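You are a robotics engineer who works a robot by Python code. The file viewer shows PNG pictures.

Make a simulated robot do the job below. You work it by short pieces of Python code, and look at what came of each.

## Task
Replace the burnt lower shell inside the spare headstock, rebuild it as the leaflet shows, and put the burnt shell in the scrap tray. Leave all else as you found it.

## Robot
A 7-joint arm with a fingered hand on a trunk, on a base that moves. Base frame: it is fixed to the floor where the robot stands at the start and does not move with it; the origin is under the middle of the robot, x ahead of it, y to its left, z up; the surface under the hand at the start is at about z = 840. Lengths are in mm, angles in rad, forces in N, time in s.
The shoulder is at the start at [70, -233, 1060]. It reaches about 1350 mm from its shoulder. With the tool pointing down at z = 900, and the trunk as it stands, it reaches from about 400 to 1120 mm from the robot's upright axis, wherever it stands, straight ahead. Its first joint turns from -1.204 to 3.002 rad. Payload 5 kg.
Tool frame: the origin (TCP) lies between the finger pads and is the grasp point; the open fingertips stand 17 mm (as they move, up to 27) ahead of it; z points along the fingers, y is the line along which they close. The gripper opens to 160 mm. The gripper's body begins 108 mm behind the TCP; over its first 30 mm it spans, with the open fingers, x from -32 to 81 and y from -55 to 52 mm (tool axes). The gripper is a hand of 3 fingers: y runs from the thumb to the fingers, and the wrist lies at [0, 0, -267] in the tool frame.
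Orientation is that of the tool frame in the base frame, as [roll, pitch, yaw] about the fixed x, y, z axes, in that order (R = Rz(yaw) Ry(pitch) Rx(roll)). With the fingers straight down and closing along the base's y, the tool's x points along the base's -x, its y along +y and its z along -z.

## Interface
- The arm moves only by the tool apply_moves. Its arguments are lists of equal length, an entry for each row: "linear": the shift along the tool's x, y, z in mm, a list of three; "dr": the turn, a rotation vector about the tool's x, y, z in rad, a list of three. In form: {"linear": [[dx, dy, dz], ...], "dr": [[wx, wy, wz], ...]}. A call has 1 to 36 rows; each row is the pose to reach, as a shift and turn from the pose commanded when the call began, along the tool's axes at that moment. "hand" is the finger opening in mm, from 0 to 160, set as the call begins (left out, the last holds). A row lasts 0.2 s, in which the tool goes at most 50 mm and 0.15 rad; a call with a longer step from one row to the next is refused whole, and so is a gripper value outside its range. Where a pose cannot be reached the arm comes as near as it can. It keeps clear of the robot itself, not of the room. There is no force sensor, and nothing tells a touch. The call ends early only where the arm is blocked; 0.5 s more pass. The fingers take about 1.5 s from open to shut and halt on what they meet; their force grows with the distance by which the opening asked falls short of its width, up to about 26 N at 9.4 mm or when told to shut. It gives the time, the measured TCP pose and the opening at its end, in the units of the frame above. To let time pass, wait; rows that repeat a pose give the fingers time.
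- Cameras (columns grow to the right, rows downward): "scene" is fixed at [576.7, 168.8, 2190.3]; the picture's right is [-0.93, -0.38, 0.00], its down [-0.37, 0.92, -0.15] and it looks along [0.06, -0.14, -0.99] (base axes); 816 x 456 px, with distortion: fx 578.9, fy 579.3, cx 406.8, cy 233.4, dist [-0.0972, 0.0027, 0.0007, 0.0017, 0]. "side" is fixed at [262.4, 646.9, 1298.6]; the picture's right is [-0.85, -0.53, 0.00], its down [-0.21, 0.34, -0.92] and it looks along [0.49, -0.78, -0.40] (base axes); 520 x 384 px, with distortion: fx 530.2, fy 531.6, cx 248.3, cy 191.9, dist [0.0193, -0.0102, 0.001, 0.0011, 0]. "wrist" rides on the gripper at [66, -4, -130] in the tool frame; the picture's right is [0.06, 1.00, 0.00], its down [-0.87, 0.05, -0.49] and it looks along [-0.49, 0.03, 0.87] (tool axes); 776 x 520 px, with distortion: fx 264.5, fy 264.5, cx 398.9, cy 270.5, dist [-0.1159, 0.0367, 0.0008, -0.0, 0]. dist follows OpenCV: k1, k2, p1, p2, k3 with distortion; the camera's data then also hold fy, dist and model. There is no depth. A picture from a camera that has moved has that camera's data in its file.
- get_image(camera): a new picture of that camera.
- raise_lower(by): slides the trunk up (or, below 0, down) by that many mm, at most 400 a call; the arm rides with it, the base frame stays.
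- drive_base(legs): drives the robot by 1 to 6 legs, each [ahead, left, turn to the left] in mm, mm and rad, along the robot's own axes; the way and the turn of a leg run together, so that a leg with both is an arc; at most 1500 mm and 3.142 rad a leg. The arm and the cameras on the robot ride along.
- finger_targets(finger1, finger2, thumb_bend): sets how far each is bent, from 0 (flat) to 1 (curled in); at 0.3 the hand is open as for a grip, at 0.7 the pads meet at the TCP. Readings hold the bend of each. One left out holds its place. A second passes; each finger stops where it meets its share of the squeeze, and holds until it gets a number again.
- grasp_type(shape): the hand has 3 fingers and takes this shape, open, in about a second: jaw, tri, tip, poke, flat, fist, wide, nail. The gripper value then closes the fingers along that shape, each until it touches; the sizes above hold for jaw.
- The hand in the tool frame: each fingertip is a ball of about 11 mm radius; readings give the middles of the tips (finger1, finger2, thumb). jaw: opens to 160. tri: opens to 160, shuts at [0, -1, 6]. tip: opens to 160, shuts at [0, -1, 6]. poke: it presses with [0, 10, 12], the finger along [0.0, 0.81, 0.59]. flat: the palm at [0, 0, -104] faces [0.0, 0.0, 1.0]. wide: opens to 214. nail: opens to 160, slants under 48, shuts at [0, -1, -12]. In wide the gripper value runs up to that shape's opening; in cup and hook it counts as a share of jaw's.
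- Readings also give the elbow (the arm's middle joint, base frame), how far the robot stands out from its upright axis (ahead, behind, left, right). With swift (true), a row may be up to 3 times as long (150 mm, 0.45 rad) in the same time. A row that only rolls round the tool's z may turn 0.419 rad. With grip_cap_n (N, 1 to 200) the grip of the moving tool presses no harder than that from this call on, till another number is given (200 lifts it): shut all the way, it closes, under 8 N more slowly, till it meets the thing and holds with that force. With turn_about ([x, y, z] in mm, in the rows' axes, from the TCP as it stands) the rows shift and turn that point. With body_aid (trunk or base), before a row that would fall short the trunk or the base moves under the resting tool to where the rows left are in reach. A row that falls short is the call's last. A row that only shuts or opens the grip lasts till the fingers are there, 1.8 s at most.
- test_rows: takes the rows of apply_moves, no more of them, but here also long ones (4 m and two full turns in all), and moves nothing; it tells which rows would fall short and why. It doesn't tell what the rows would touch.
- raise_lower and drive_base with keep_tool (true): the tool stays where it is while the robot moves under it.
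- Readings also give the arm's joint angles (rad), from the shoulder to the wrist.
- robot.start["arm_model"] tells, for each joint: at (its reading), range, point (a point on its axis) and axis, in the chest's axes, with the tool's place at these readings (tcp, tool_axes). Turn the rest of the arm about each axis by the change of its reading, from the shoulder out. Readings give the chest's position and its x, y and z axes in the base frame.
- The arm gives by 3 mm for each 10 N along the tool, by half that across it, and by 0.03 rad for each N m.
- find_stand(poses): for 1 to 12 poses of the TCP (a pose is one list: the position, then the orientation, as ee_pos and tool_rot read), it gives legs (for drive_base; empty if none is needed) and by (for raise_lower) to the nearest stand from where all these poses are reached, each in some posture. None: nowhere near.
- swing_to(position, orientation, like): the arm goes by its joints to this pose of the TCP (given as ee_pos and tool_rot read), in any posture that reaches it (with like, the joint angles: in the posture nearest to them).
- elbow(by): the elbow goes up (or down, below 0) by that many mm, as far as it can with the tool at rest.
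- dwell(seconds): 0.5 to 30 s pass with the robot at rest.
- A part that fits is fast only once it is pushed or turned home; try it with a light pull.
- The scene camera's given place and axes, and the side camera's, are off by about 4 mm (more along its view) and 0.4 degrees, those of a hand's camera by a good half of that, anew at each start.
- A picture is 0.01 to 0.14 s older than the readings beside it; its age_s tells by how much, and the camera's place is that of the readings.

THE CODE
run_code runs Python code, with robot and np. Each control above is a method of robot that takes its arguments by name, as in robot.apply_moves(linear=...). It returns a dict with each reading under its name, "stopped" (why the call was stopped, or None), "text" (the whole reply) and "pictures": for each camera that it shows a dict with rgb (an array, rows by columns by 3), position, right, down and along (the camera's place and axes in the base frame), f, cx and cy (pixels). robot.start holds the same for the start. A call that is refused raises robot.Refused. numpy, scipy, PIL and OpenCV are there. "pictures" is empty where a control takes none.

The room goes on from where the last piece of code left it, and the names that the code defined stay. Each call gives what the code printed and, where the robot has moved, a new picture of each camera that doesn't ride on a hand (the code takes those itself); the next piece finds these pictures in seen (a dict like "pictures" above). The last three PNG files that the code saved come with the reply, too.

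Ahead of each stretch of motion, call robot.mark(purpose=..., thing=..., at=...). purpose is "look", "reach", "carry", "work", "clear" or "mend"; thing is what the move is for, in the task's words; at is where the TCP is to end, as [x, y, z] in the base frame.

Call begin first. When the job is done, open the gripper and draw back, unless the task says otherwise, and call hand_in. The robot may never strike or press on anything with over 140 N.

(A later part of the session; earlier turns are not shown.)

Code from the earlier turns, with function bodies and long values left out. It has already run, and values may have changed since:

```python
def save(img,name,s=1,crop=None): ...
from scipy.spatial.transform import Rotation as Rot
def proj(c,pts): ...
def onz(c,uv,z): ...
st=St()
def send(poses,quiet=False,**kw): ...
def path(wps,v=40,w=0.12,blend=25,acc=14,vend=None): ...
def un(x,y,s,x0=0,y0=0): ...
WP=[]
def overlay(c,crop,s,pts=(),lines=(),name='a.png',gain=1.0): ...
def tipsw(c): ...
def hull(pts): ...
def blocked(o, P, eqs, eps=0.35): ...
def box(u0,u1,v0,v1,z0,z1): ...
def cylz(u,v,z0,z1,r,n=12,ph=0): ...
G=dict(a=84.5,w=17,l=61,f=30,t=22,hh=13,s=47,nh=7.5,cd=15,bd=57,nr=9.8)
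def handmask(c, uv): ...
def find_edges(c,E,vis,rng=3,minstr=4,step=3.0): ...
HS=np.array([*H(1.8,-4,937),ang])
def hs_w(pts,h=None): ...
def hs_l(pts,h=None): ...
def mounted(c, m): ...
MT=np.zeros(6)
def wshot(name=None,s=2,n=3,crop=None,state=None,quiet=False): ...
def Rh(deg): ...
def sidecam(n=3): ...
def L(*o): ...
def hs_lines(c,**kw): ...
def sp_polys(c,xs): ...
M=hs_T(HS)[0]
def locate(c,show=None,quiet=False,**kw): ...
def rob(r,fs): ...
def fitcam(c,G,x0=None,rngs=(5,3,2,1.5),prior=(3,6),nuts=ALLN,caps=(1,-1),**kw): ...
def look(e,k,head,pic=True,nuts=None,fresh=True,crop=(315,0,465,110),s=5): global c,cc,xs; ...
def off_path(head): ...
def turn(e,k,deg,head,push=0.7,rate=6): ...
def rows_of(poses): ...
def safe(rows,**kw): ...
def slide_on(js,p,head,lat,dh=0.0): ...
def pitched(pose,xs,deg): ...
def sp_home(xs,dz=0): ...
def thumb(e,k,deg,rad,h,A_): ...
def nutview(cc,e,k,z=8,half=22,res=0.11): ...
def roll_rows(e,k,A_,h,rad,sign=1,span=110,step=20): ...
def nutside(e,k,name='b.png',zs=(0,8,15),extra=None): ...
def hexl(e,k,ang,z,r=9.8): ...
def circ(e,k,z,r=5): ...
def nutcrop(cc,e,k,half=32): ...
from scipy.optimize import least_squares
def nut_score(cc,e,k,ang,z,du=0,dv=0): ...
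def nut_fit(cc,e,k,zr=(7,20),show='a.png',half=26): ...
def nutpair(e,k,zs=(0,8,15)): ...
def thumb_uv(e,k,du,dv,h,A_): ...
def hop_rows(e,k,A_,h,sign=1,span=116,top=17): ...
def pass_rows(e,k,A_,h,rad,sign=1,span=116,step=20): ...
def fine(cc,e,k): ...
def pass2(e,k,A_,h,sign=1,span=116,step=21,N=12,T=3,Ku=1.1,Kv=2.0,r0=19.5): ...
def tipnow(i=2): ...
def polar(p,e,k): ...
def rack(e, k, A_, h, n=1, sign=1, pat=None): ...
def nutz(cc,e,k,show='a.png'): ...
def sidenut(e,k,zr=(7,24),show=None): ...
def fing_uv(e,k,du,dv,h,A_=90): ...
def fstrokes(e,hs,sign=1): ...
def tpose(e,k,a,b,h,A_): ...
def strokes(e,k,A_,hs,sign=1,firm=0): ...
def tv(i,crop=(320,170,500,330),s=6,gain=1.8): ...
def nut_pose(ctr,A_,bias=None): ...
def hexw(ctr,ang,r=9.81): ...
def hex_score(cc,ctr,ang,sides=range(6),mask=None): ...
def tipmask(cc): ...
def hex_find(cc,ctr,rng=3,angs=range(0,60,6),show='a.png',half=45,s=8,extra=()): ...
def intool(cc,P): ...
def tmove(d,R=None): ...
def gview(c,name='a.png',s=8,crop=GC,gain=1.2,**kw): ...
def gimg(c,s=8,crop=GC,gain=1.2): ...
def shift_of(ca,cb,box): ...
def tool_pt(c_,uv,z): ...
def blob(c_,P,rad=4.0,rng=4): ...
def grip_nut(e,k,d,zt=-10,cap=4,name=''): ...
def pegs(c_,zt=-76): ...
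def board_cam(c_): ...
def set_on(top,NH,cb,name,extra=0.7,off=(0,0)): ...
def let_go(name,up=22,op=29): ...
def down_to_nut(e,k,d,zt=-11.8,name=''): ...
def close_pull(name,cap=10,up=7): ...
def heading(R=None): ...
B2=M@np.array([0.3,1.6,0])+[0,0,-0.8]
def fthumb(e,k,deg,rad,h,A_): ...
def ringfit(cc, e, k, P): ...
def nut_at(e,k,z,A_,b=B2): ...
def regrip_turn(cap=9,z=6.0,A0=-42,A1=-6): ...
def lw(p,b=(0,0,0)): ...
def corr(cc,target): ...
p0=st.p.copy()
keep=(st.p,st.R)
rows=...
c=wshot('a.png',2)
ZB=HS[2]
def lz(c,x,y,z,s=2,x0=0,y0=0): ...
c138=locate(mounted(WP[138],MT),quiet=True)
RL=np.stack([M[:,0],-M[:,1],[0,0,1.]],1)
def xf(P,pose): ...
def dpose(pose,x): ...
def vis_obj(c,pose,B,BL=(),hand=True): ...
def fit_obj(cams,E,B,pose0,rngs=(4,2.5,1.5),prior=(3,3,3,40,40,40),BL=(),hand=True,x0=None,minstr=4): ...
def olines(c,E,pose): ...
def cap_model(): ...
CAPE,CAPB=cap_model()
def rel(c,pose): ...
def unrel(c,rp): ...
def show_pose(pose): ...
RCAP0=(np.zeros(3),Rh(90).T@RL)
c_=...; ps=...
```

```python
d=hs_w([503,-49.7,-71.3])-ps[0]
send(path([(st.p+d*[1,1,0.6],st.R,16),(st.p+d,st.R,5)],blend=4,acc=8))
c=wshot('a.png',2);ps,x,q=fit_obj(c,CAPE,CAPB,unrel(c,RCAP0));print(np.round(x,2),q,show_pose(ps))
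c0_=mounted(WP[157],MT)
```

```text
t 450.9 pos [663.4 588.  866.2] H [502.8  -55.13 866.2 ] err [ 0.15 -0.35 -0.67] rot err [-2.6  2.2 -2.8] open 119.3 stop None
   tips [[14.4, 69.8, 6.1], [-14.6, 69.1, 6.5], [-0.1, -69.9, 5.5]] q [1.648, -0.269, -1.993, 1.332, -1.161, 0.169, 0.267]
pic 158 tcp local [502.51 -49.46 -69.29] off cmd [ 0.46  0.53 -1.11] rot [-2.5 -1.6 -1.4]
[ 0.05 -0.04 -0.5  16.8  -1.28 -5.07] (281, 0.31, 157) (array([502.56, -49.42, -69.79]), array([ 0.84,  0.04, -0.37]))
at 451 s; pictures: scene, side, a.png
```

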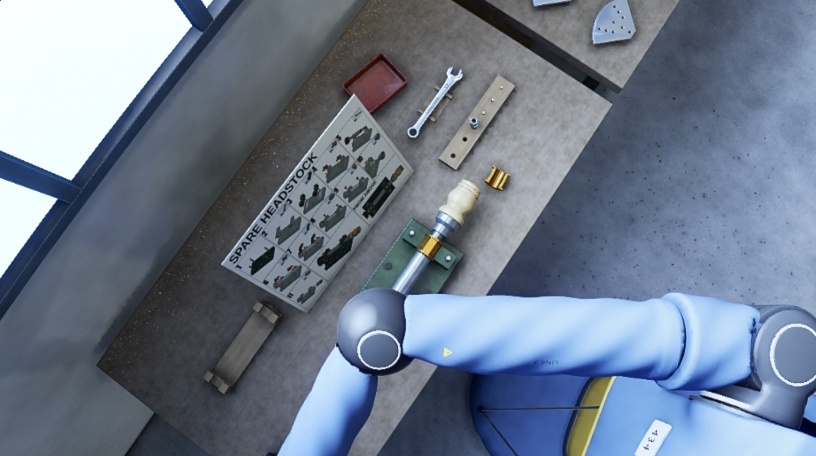

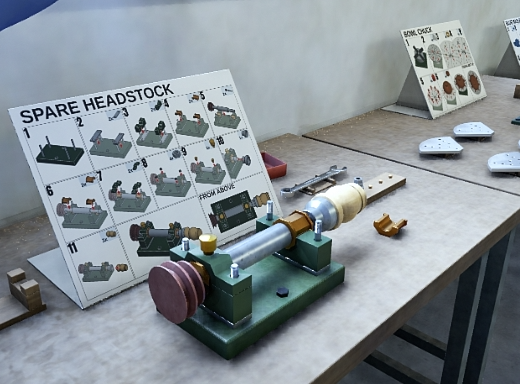

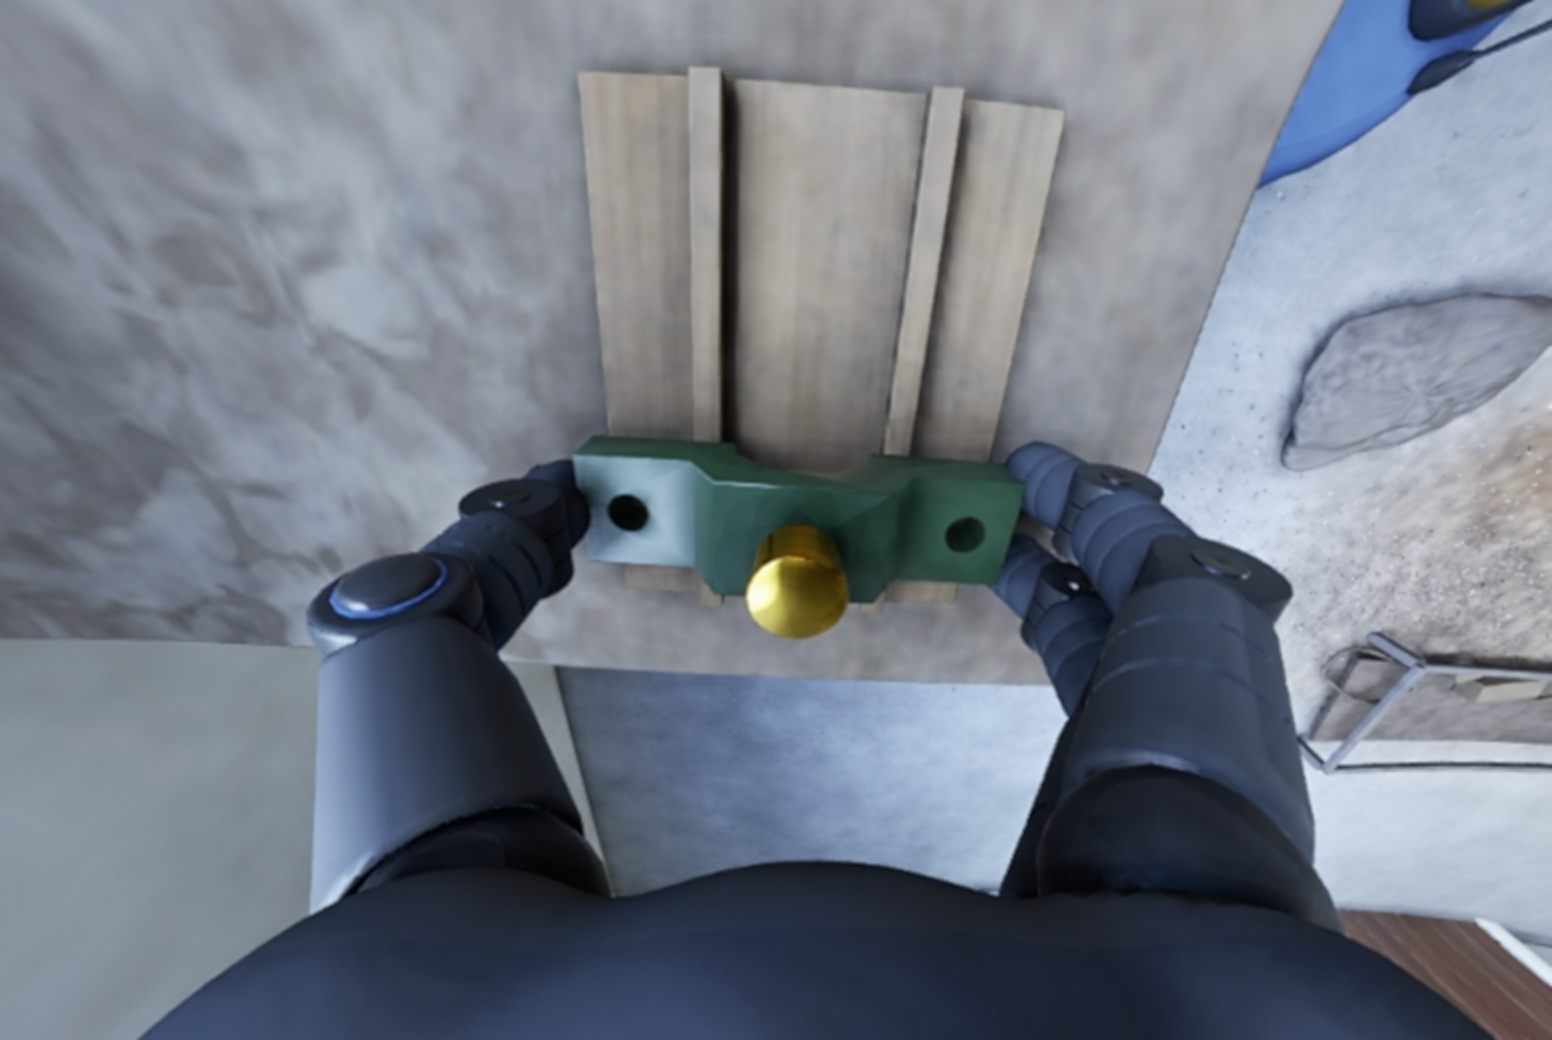

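```python
print(L((c0_,un(700,184,2)),(c,un(690,67,2))),L((c0_,un(918,198,2)),(c,un(963,88,2))))
CAPC_PARK=(st.p.copy(),st.R.copy(),np.array(st.last['ee_pos']))
robot.mark(purpose='clear',thing='chuck-side cap',at=lw([480,-50,-35]).tolist())
send([(st.p+[0,0,-0.5],st.R)],hand=146)
c=wshot();ps,x,q=fit_obj(c,CAPE,CAPB,unrel(c,RCAP0));print(np.round(x,2),q,show_pose(ps));CAPC=ps
robot.mark(purpose='reach',thing='pulley-side cap',at=lw([84.9,0,0]).tolist())
safe(path([(lw([490,-50,-35]),Rh(90),25),(lw([260,-5,35],B2),Rh(90),45),(lw([110,0,40],B2),Rh(90),45),(lw([84.9,0,22],B2),Rh(90),22)]))
STATE=dict(caps=(1,),nuts=())
c=wshot('a.png',2); cc=locate(c)
print(hs_l(cc['tcp']),heading(cc['R']),[np.round(hs_l(t),1) for t in tipsw(cc)])
ps,x,q=fit_obj(cc,CAPE,CAPB,(hs_w([84.9,0,0]),RL));print(np.round(x,2),q,show_pose(ps))
overlay(cc,(230,10,570,330),4,lines=hs_lines(cc,**STATE),name='b.png')
cs=sidecam(8);save(cs['rgb'],'c.png',10,(245,180,365,280))
```

```text
(array([394.86, -17.39, -92.18]), array([0.2, 0.2])) (array([394.53, -82.44, -92.59]), array([0.1, 0.1]))
t 452.5 pos [662.7 587.1 865. ] H [501.77 -55.61 865.  ] err [-0.55 -1.25 -1.37] rot err [-3.1  0.1 -2.8] open 144.6 stop None
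   tips [[14.9, 83.5, 5.9], [-15.0, 83.4, 6.3], [0.3, -85.0, 5.4]] q [1.646, -0.269, -1.993, 1.33, -1.159, 0.169, 0.265]
pic 159 tcp local [500.49 -50.67 -70.7 ] off cmd [-1.56 -0.68 -2.02] rot [-0.9 -1.  -2.2]
[ 0.33  0.15  0.15  3.45 15.55 -6.58] (351, 0.15, 241) (array([500.82, -50.82, -70.54]), array([ 0.13,  0.93, -0.51]))
t 456.3 pos [623.1 166.9 955.4] H [ 83.06  -2.5  955.4 ] err [ 0.9  -1.7  -2.45] rot err [-0.6  1.8 -2.8] open 145.3 stop None
   tips [[15.6, 84.4, 5.7], [-15.0, 83.4, 6.3], [0.3, -85.0, 5.4]] q [1.84, 0.483, -2.033, 2.079, -1.171, 0.044, 0.197]
pic 160 tcp local [81.8   2.53 20.67] off cmd [-1.47  2.48 -2.13] rot [-1.4 -0.7 -0.8]
  fit: tcp shift [-0.48  0.94  1.25] rot [-0.2  -0.4  -3.04] n 221 md 0.28
[81.33  3.47 21.92] 89.77712883415228 [array([ 66. , -81. ,  16.1]), array([ 96.6, -79.9,  15.5]), array([80.7, 88.5, 16.6])]
[ 0.38 -0.02 -0.74 12.52 -5.95  5.47] (301, 0.18, 220) (array([85.28,  0.02, -0.74]), array([ 0.72, -0.34,  0.31]))
at 456 s; pictures: scene, side, a.png, b.png, c.png
```

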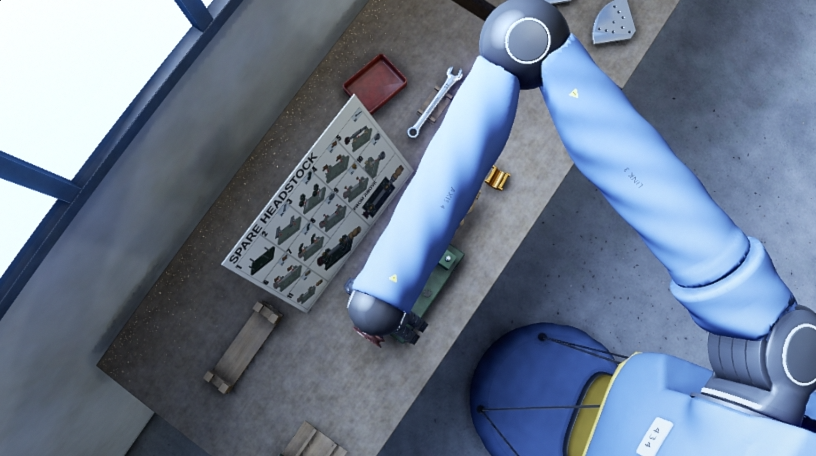

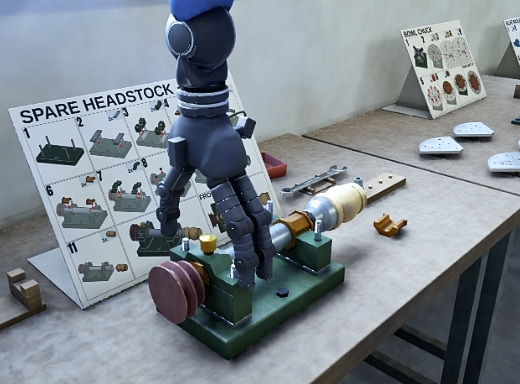

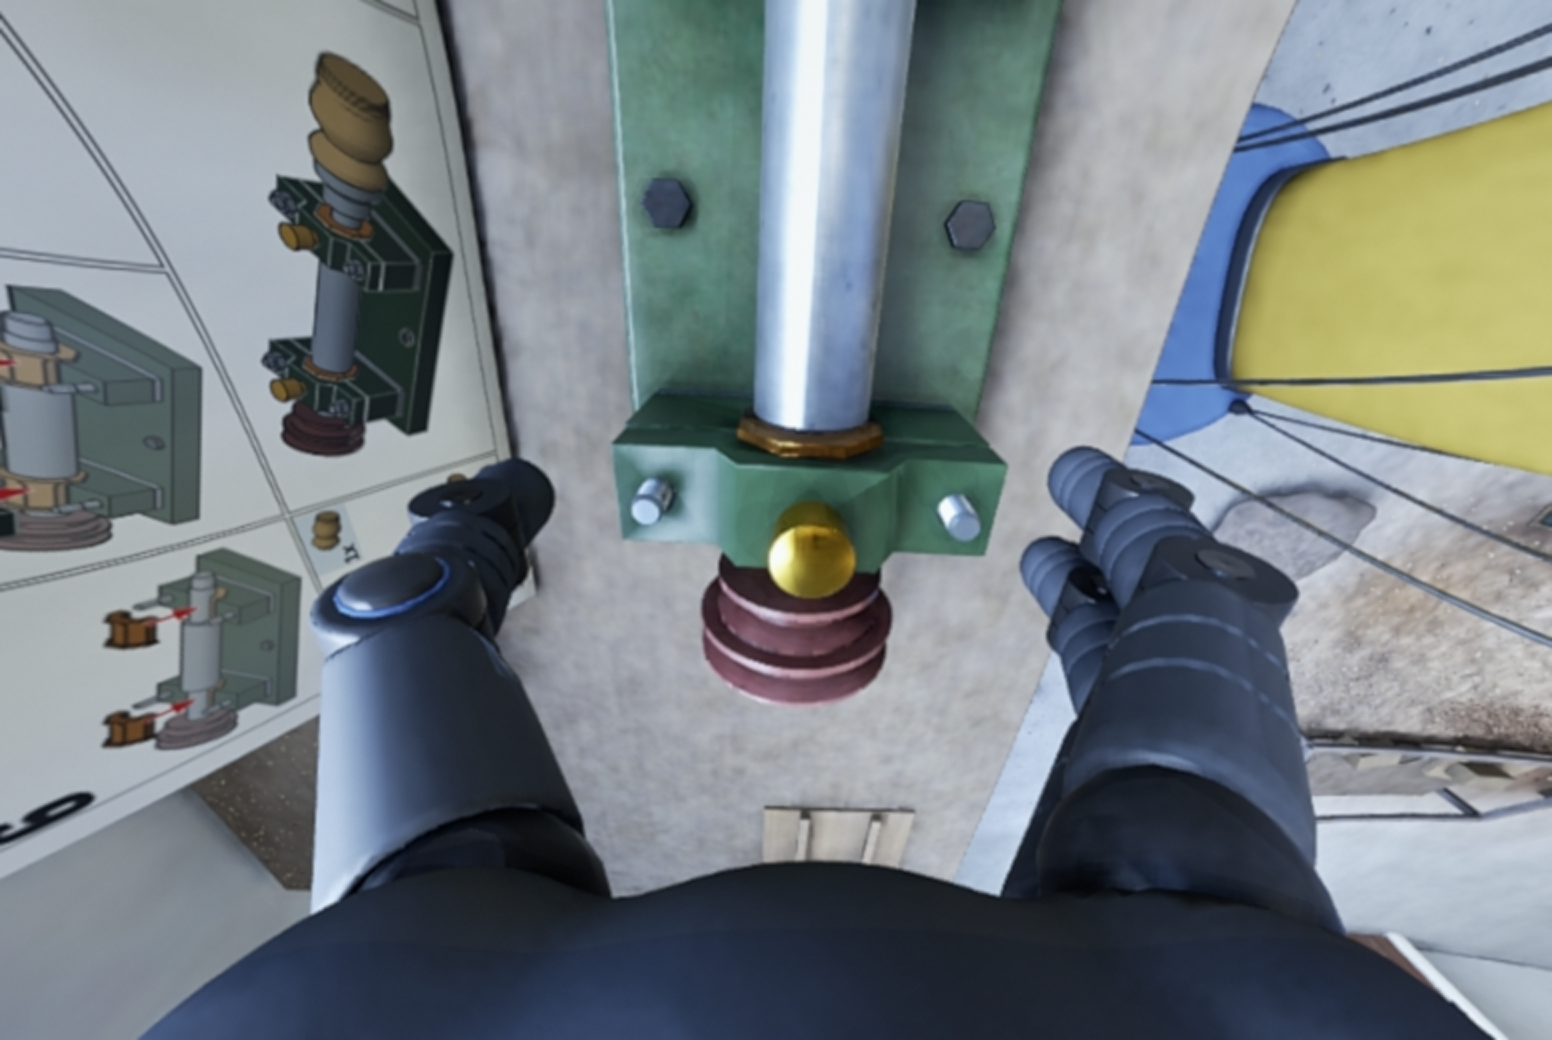

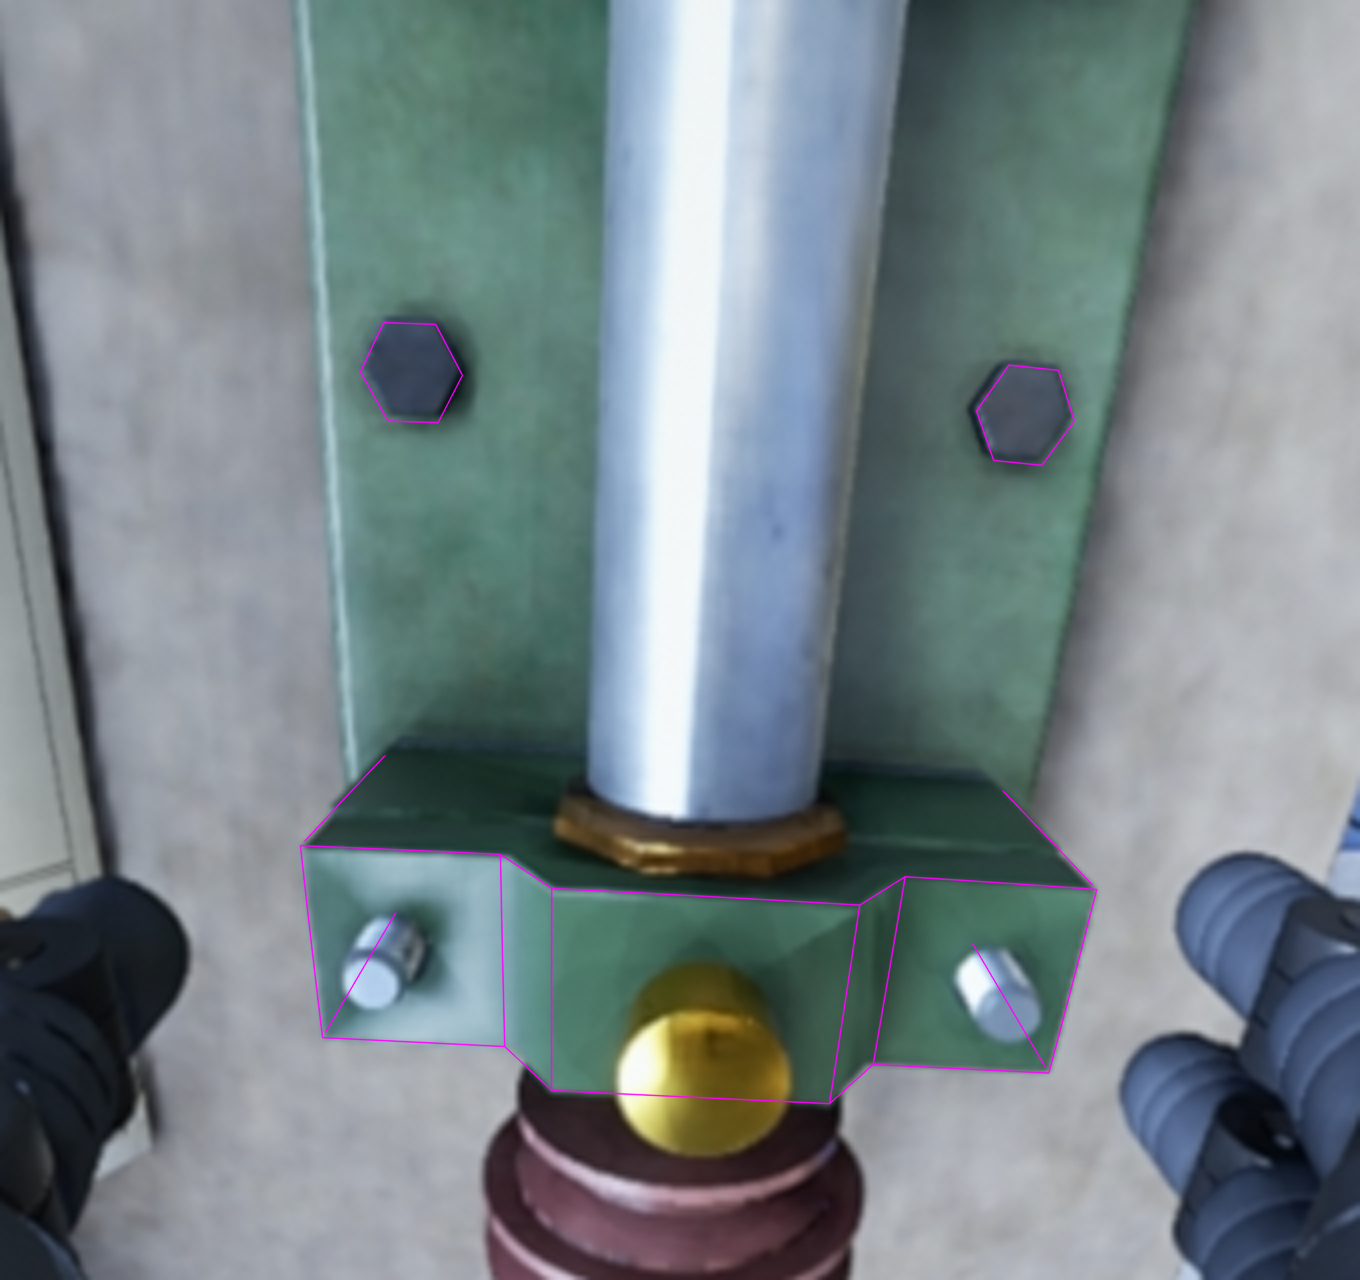

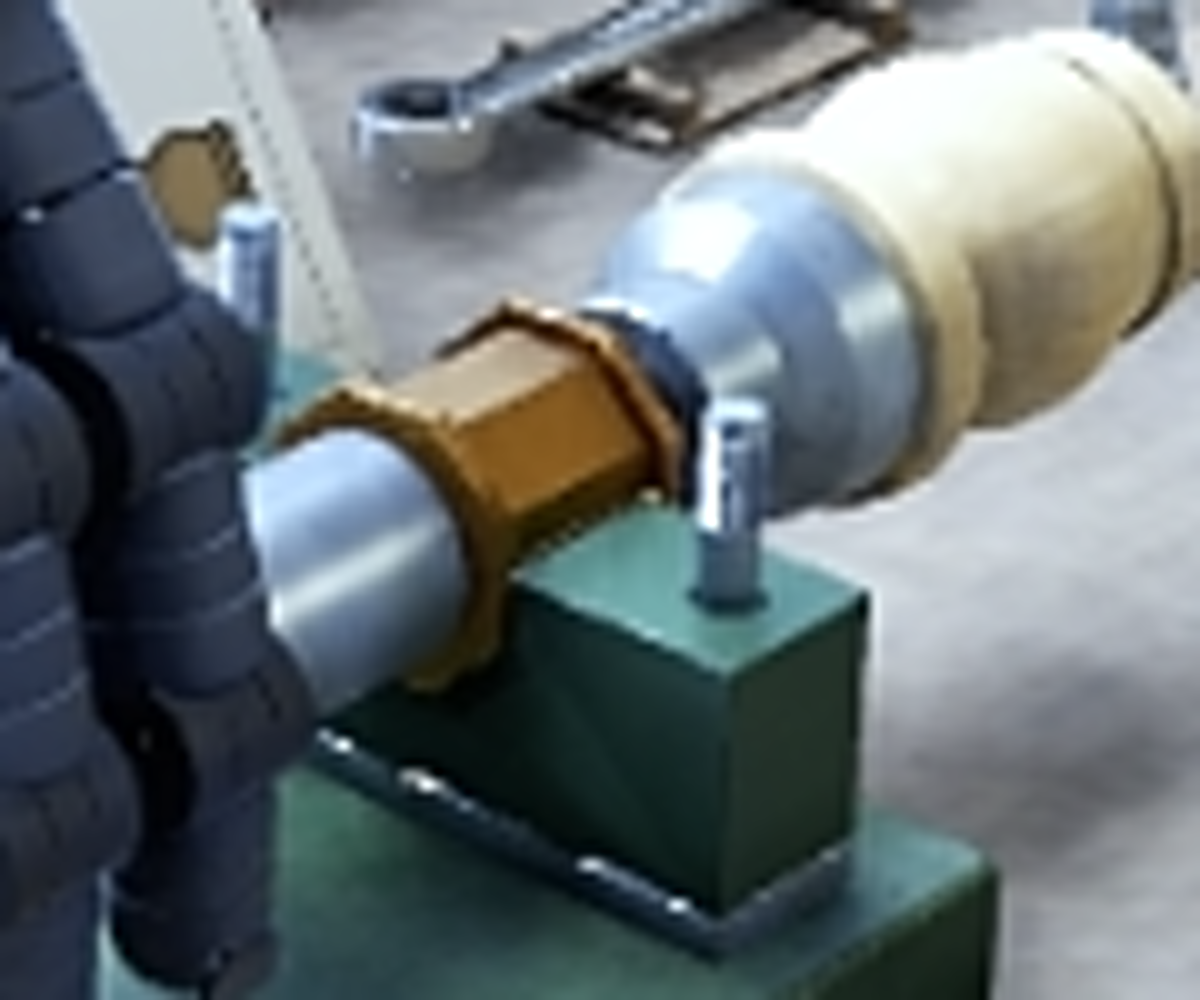

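```python
p=corr(cc,[84.9,0.5,-0.3])
send(path([(p+[0,0,10],st.R,14),(p,st.R,12)],blend=5),hand=138)
c=wshot(); cc=locate(c)
print(hs_l(cc['tcp']),heading(cc['R']),[np.round(hs_l(t),1) for t in tipsw(cc)])
ps,x,q=fit_obj(c,CAPE,CAPB,unrel(c,RCAP0));print(np.round(x,2),q,show_pose(ps))
save(c['rgb'],'a.png',3,(200,130,600,420))
```

```text
t 457.4 pos [620.2 172.5 933.3] H [ 87.89  -6.55 933.3 ] err [ 0.13 -0.23 -2.33] rot err [-3.1  0.1 -2.8] open 134.3 stop None
   tips [[15.4, 78.0, 7.1], [-14.9, 78.1, 6.9], [-0.6, -79.8, 4.9]] q [1.805, 0.469, -2.04, 2.068, -1.161, 0.012, 0.201]
pic 161 tcp local [87.74 -1.68 -1.16] off cmd [ 0.89  1.24 -1.74] rot [-3.   1.6 -0.1]
  fit: tcp shift [-0.86  1.7   1.42] rot [ 1.14  0.54 -4.  ] n 267 md 0.32
[86.88  0.02  0.26] 89.76393822013377 [array([ 71.8, -78.1,  -6.7]), array([102.1, -78. ,  -6.5]), array([87.1, 79.8, -4.8])]
[-1.75  0.02 -0.59  2.31 -9.27  7.22] (357, 0.29, 224) (array([85.98, -1.7 , -1.74]), array([ 0.18, -0.34,  0.41]))
at 457 s; pictures: scene, side, a.png
```

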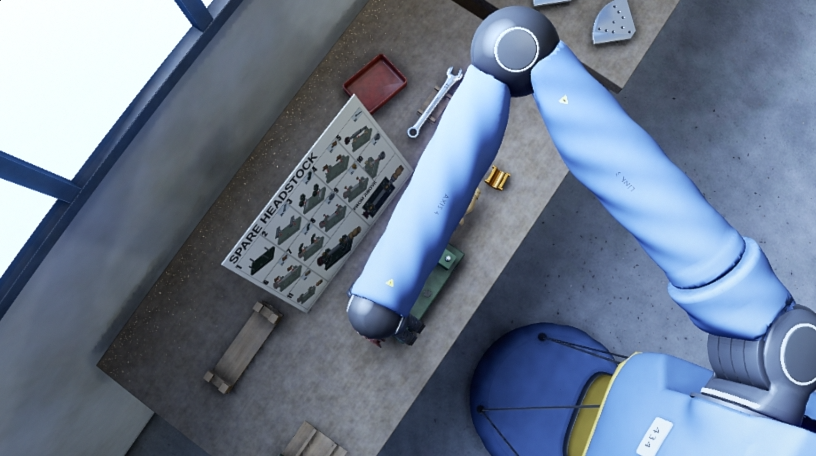

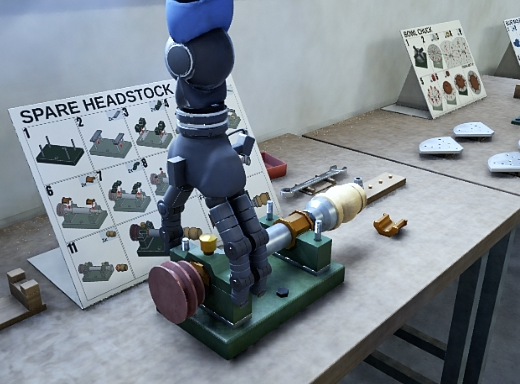

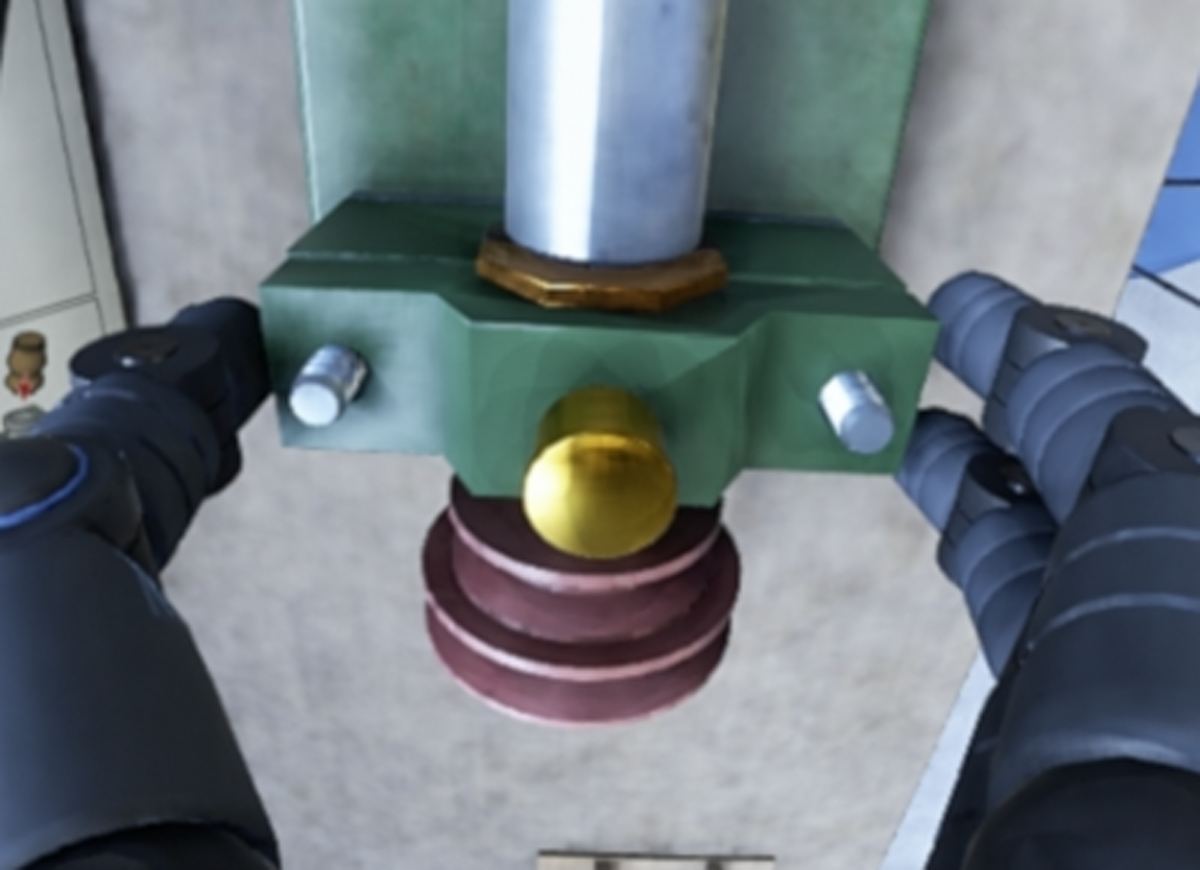

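```python
robot.mark(purpose='carry',thing='pulley-side cap',at=lw([435,-50,-69]).tolist())
send([(st.p+M@np.array([-1.3,0,0]),st.R)]*3,hand=100,grip_cap_n=200)
CAPP_PICK=(st.p.copy(),st.R.copy(),np.array(st.last['ee_pos']))
send([(st.p+[0,0,z],st.R) for z in (1.5,3.5,6,9)])
c=wshot('a.png',3,crop=(200,130,600,420))
ps,x,q=fit_obj(c,CAPE,CAPB,unrel(c,RCAP0));print(np.round(x,2),q,show_pose(ps))
cs=sidecam(4);save(cs['rgb'],'b.png',6,(140,170,380,340))
```

```text
t 458.5 pos [621.  170.7 933.5] H [ 86.31  -5.38 933.5 ] err [ 1.21 -0.76 -2.13] rot err [-1.1 -0.4 -2.8] open 119.5 stop None
   tips [[14.7, 69.0, 6.7], [-14.7, 69.5, 5.5], [0.1, -71.1, 6.3]] q [1.806, 0.473, -2.042, 2.07, -1.161, 0.01, 0.197]
t 459.8 pos [619.9 172.2 941.5] H [ 87.53  -6.78 941.5 ] err [ 0.11  0.74 -3.13] rot err [-1.1 -0.4 -2.8] open 117.5 stop None
   tips [[14.7, 69.0, 6.7], [-14.3, 68.6, 5.7], [0.1, -71.1, 6.3]] q [1.831, 0.471, -2.046, 2.08, -1.157, 0.03, 0.206]
pic 162 tcp local [87.16 -1.92  8.01] off cmd [ 1.61  1.   -1.57] rot [-0.9 -1.6  0.9]
[-1.21  0.22  0.21  2.86  7.58 -1.36] (285, 0.3, 174) (array([85.95, -2.14,  8.22]), array([ 0.07,  0.46, -0.03]))
at 460 s; pictures: scene, side, a.png, b.png
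```

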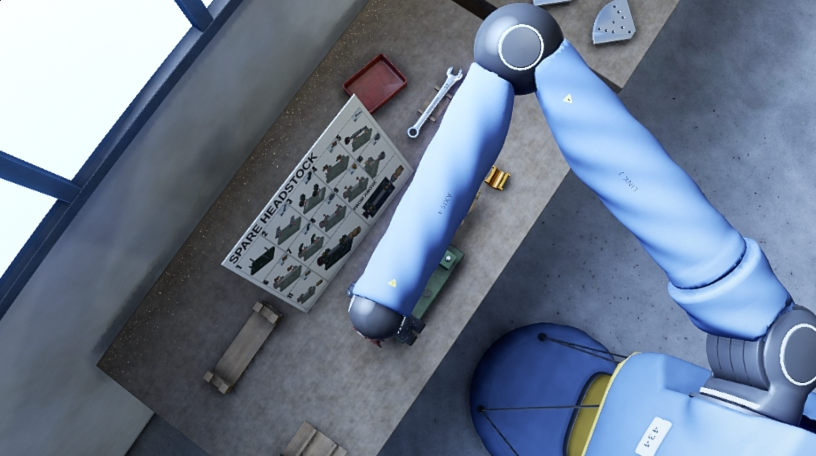

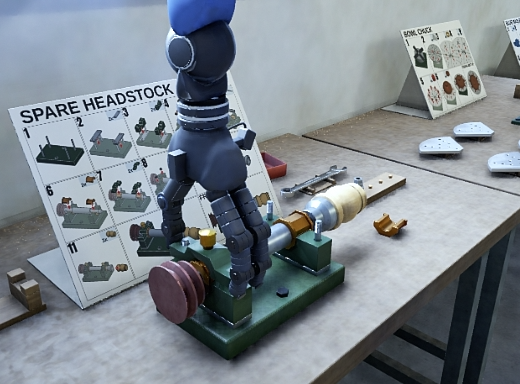

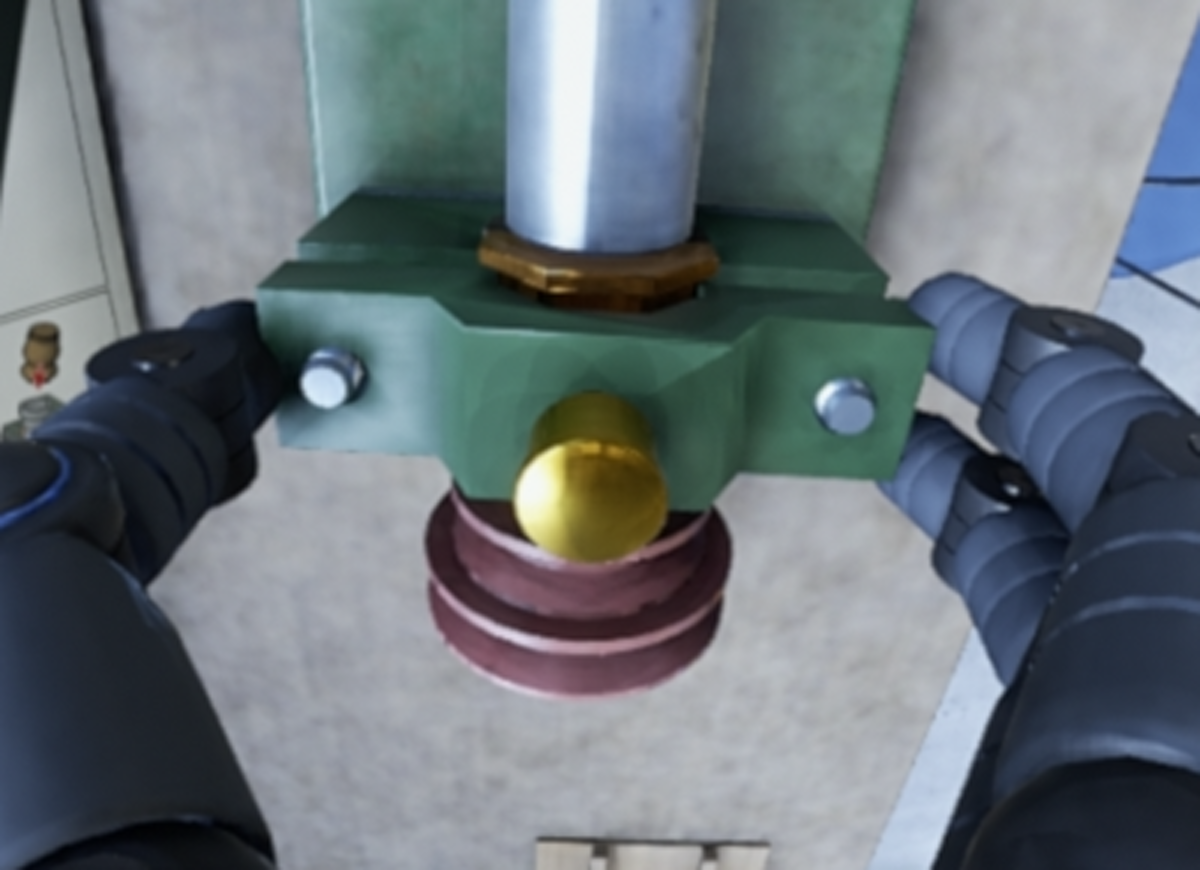

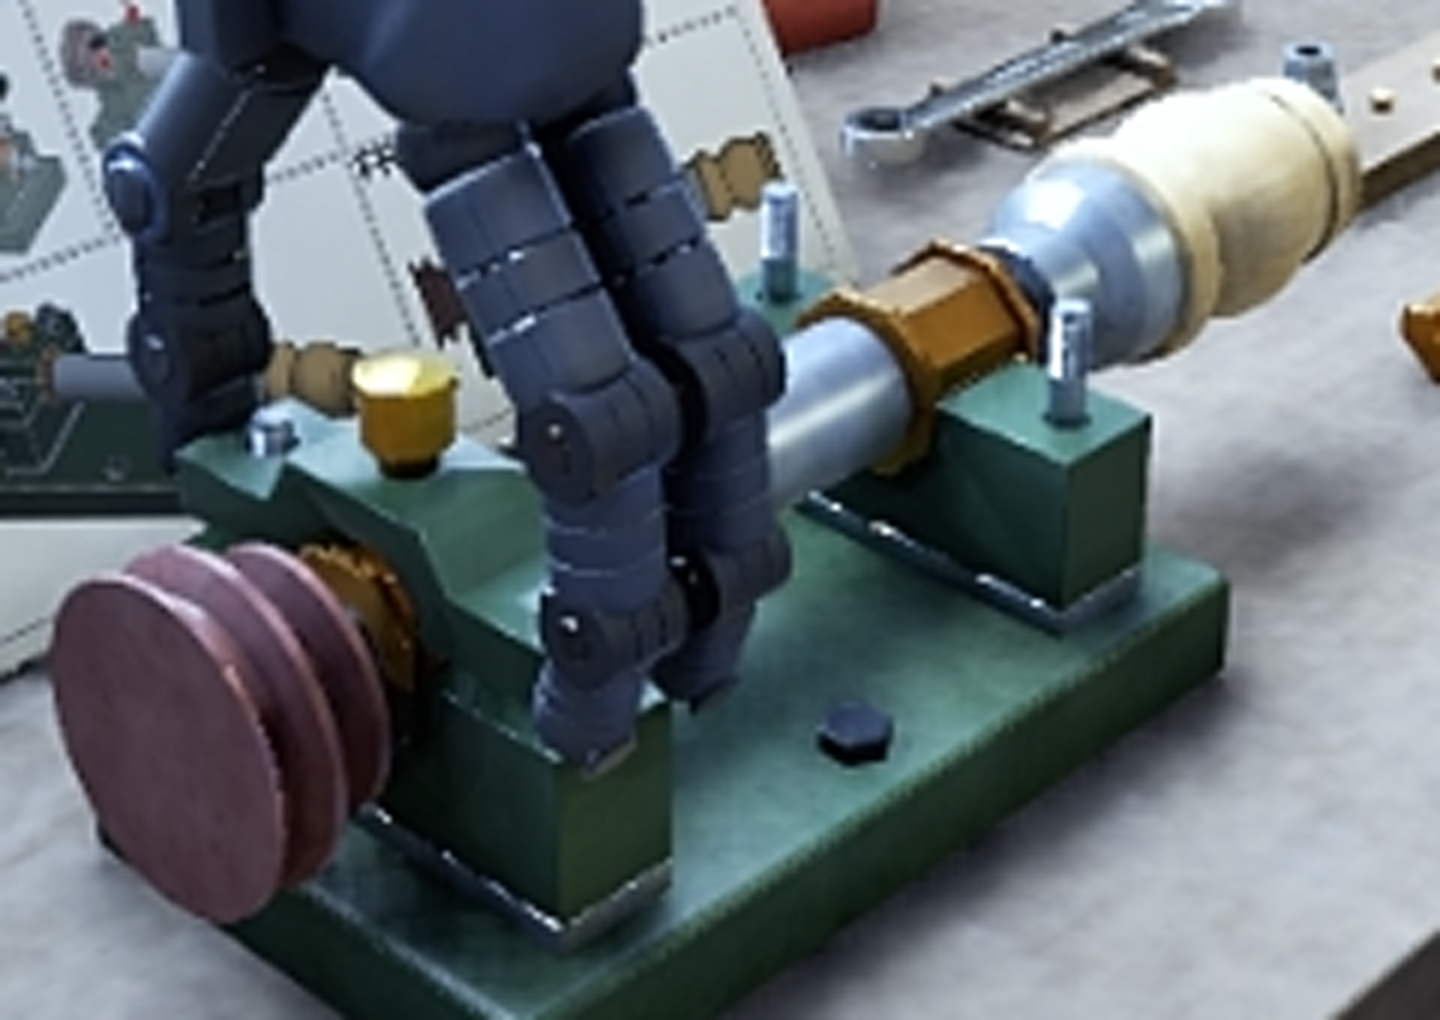

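```python
p0=st.p.copy()
pk=CAPC_PARK[0]+M@np.array([-68,0,-0.5])
rows=[(p0+[0,0,z],st.R) for z in (3,7,12,18,25,32)]
keep=(st.p,st.R); st.p=rows[-1][0]
rows+=path([(p0+[0,0,58],st.R,25),(lw([200,-15,66]),Rh(90),45),(lw([395,-48,20]),Rh(90),45),(pk+[0,0,50],Rh(90),35),(pk+[0,0,9],Rh(90),20),(pk,Rh(90),5)],blend=14,acc=12)
st.p,st.R=keep
safe(rows)
c=wshot('a.png',2)
ps,x,q=fit_obj(c,CAPE,CAPB,unrel(c,RCAP0));print(np.round(x,2),q,show_pose(ps))
```

```text
t 464.7 pos [650.  521.5 865.9] H [434.98 -53.68 865.9 ] err [ 1.36 -0.44 -0.47] rot err [-1.5 -2.3 -4.8] open 117.1 stop None
   tips [[15.3, 67.8, 7.0], [-15.5, 67.4, 7.0], [-0.7, -71.7, 6.2]] q [1.67, -0.154, -1.998, 1.51, -1.138, 0.117, 0.316]
pic 163 tcp local [434.3  -49.11 -69.26] off cmd [ 0.25  0.88 -0.58] rot [-5.3 -3.  -3.1]
[-1.38  0.03  0.45  3.2   5.74 -1.3 ] (304, 0.36, 166) (array([432.93, -49.14, -68.81]), array([-0.05,  0.59, -0.25]))
at 465 s; pictures: scene, side, a.png
```

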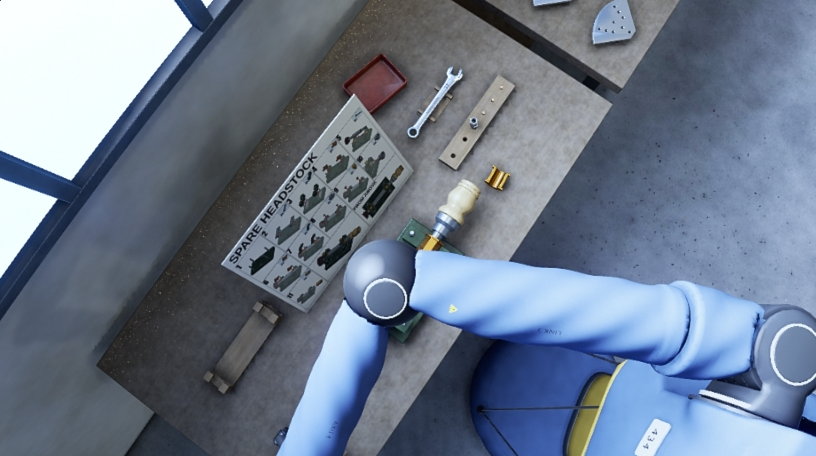

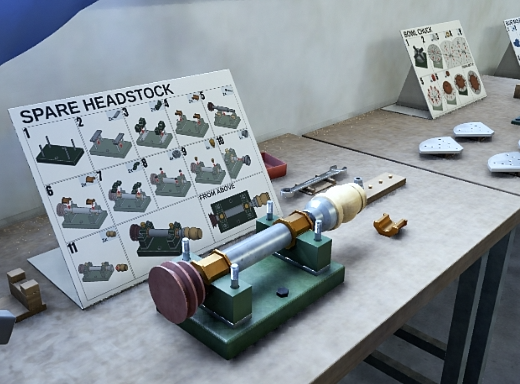

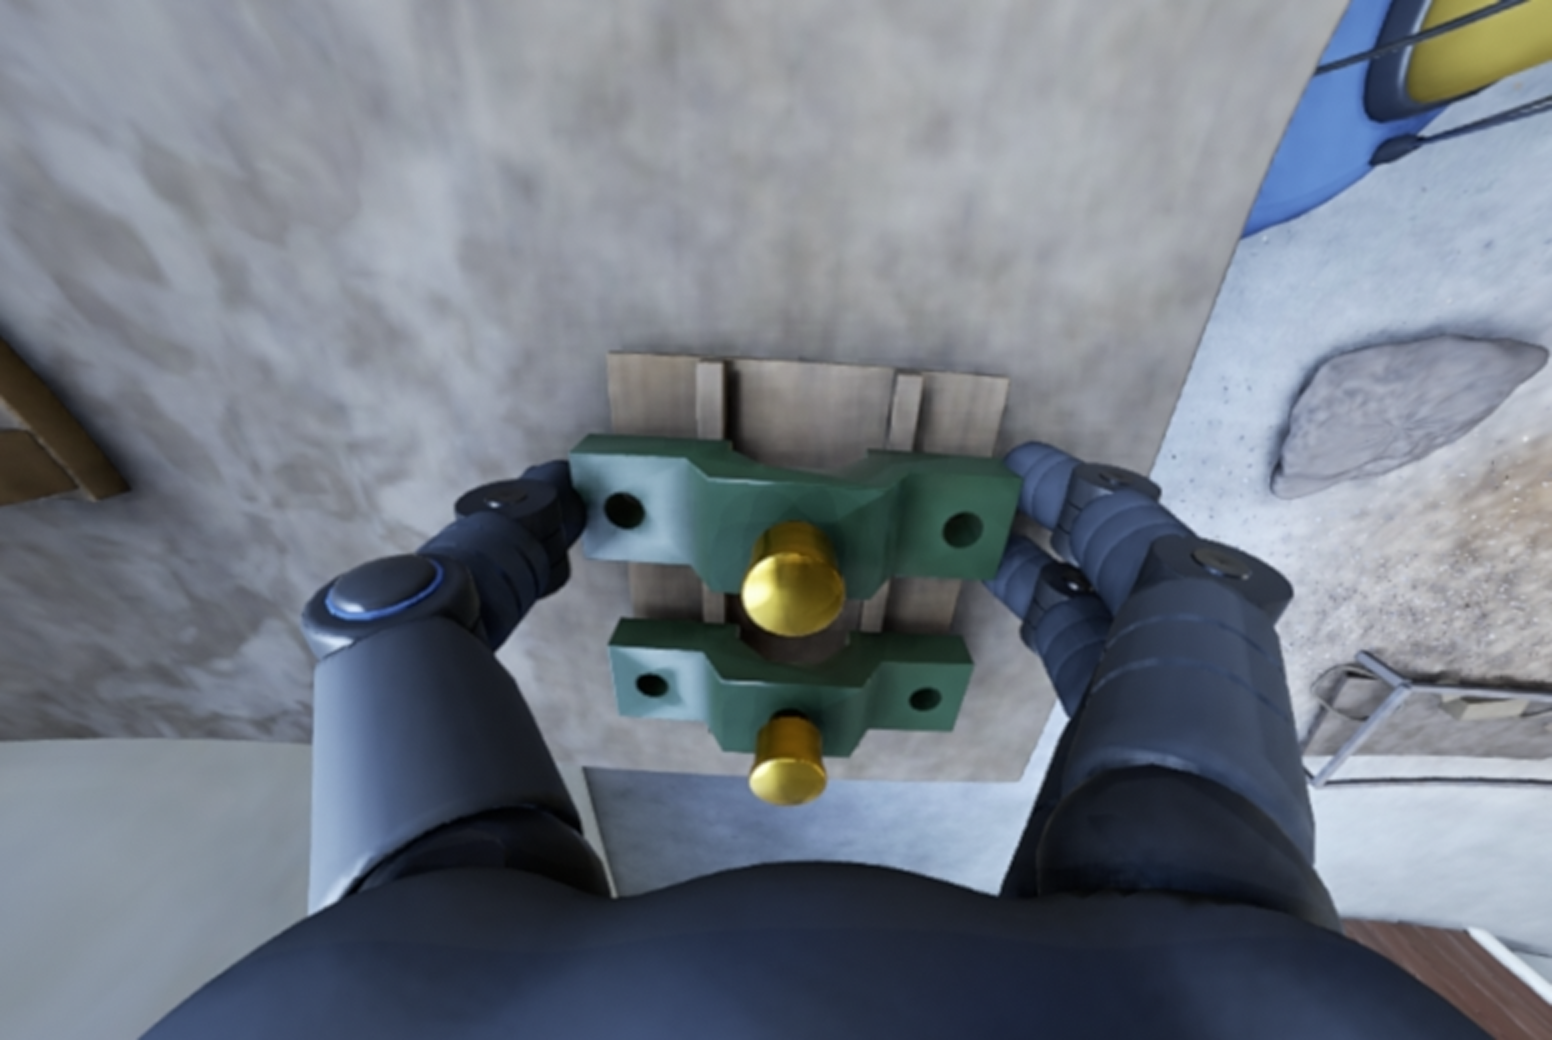

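```python
robot.mark(purpose='clear',thing='pulley-side cap',at=lw([433,-50,-70]).tolist())
send([(st.p+[0,0,-1.2],st.R)],hand=146)
CAPP_PARK=(st.p.copy(),st.R.copy(),np.array(st.last['ee_pos']))
c=wshot();ps,x,q=fit_obj(c,CAPE,CAPB,unrel(c,RCAP0));print(np.round(x,2),q,show_pose(ps));CAPP=ps
def shell_model(rb=20,rf=24,hl=21.5,ft=4,ri=12,gap=0.0,up=1):
    T=np.tan(np.pi/8)
    def prof(r): return [(-r,gap),(-r,r*T),(-r*T,r),(r*T,r),(r,r*T),(r,gap)]
    E=[];pb,pf=prof(rb),prof(rf)
    for s_ in(1,-1):
        for u in(s_*hl,s_*(hl-ft)):
            E+=[((u,*p),(u,*q)) for p,q in zip(pf[:-1],pf[1:])]
        E+=[((s_*hl,*p),(s_*(hl-ft),*p)) for p in pf]
        E+=[((s_*(hl-ft),*p),(s_*(hl-ft),*q)) for p,q in zip(pb[:-1],pb[1:])]
        for k in(1,-1):
            E+=[((s_*hl,k*ri,gap),(s_*hl,k*rf,gap)),((s_*(hl-ft),k*rb,gap),(s_*(hl-ft),k*rf,gap))]
        a=np.linspace(0,np.pi,9);ar=[(ri*np.cos(t),max(ri*np.sin(t),gap)) for t in a]
        E+=[((s_*hl,*p),(s_*hl,*q)) for p,q in zip(ar[:-1],ar[1:])]
    E+=[((-(hl-ft),*p),(hl-ft,*p)) for p in pb]
    E+=[((-hl,k*ri,gap),(hl,k*ri,gap)) for k in(1,-1)]
    B=[]
    ang=np.radians([0,22.5,67.5,112.5,157.5,180])[::-1]
    for (u0,u1,pr) in((-hl,hl,pb),(-hl,-hl+ft,pf),(hl-ft,hl,pf)):
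        for i in range(5):
            inn=[(ri*1.08*np.cos(t),ri*1.08*np.sin(t)) for t in ang[i:i+2]]
            B.append([(u,*p) for u in(u0,u1) for p in [pr[i],pr[i+1]]+inn])
    E=np.array(E,float);E[...,2]*=up
    return E,[hull(np.array(b)*[1,1,up]) for b in B]
cs=sidecam(10)
SE,SB=shell_model()
ls=olines(cs,SE,(hs_w([-84.9,0,-15]),RL))+olines(cs,SE,(hs_w([84.9,0,-15]),RL))
overlay(cs,(175,190,335,300),9,lines=ls,name='a.png')
save(cs['rgb'],'b.png',9,(175,190,335,300))
```

```text
t 466.0 pos [646.8 520.7 863.7] H [433.5  -56.63 863.7 ] err [-1.84 -1.24 -1.47] rot err [-3.1  0.1 -2.8] open 145.8 stop None
   tips [[15.2, 83.9, 5.9], [-15.2, 84.1, 6.6], [-0.2, -85.1, 4.8]] q [1.669, -0.152, -2.0, 1.511, -1.138, 0.117, 0.314]
pic 164 tcp local [434.86 -49.7  -71.51] off cmd [ 0.81  0.3  -1.63] rot [-4.1 -0.1 -1.9]
[  0.77  -0.41   0.64 -23.39  -0.66 -10.49] (326, 0.33, 184) (array([435.63, -49.29, -70.88]), array([-1.4 ,  0.19, -0.71]))
at 466 s; pictures: scene, side, a.png, b.png
```

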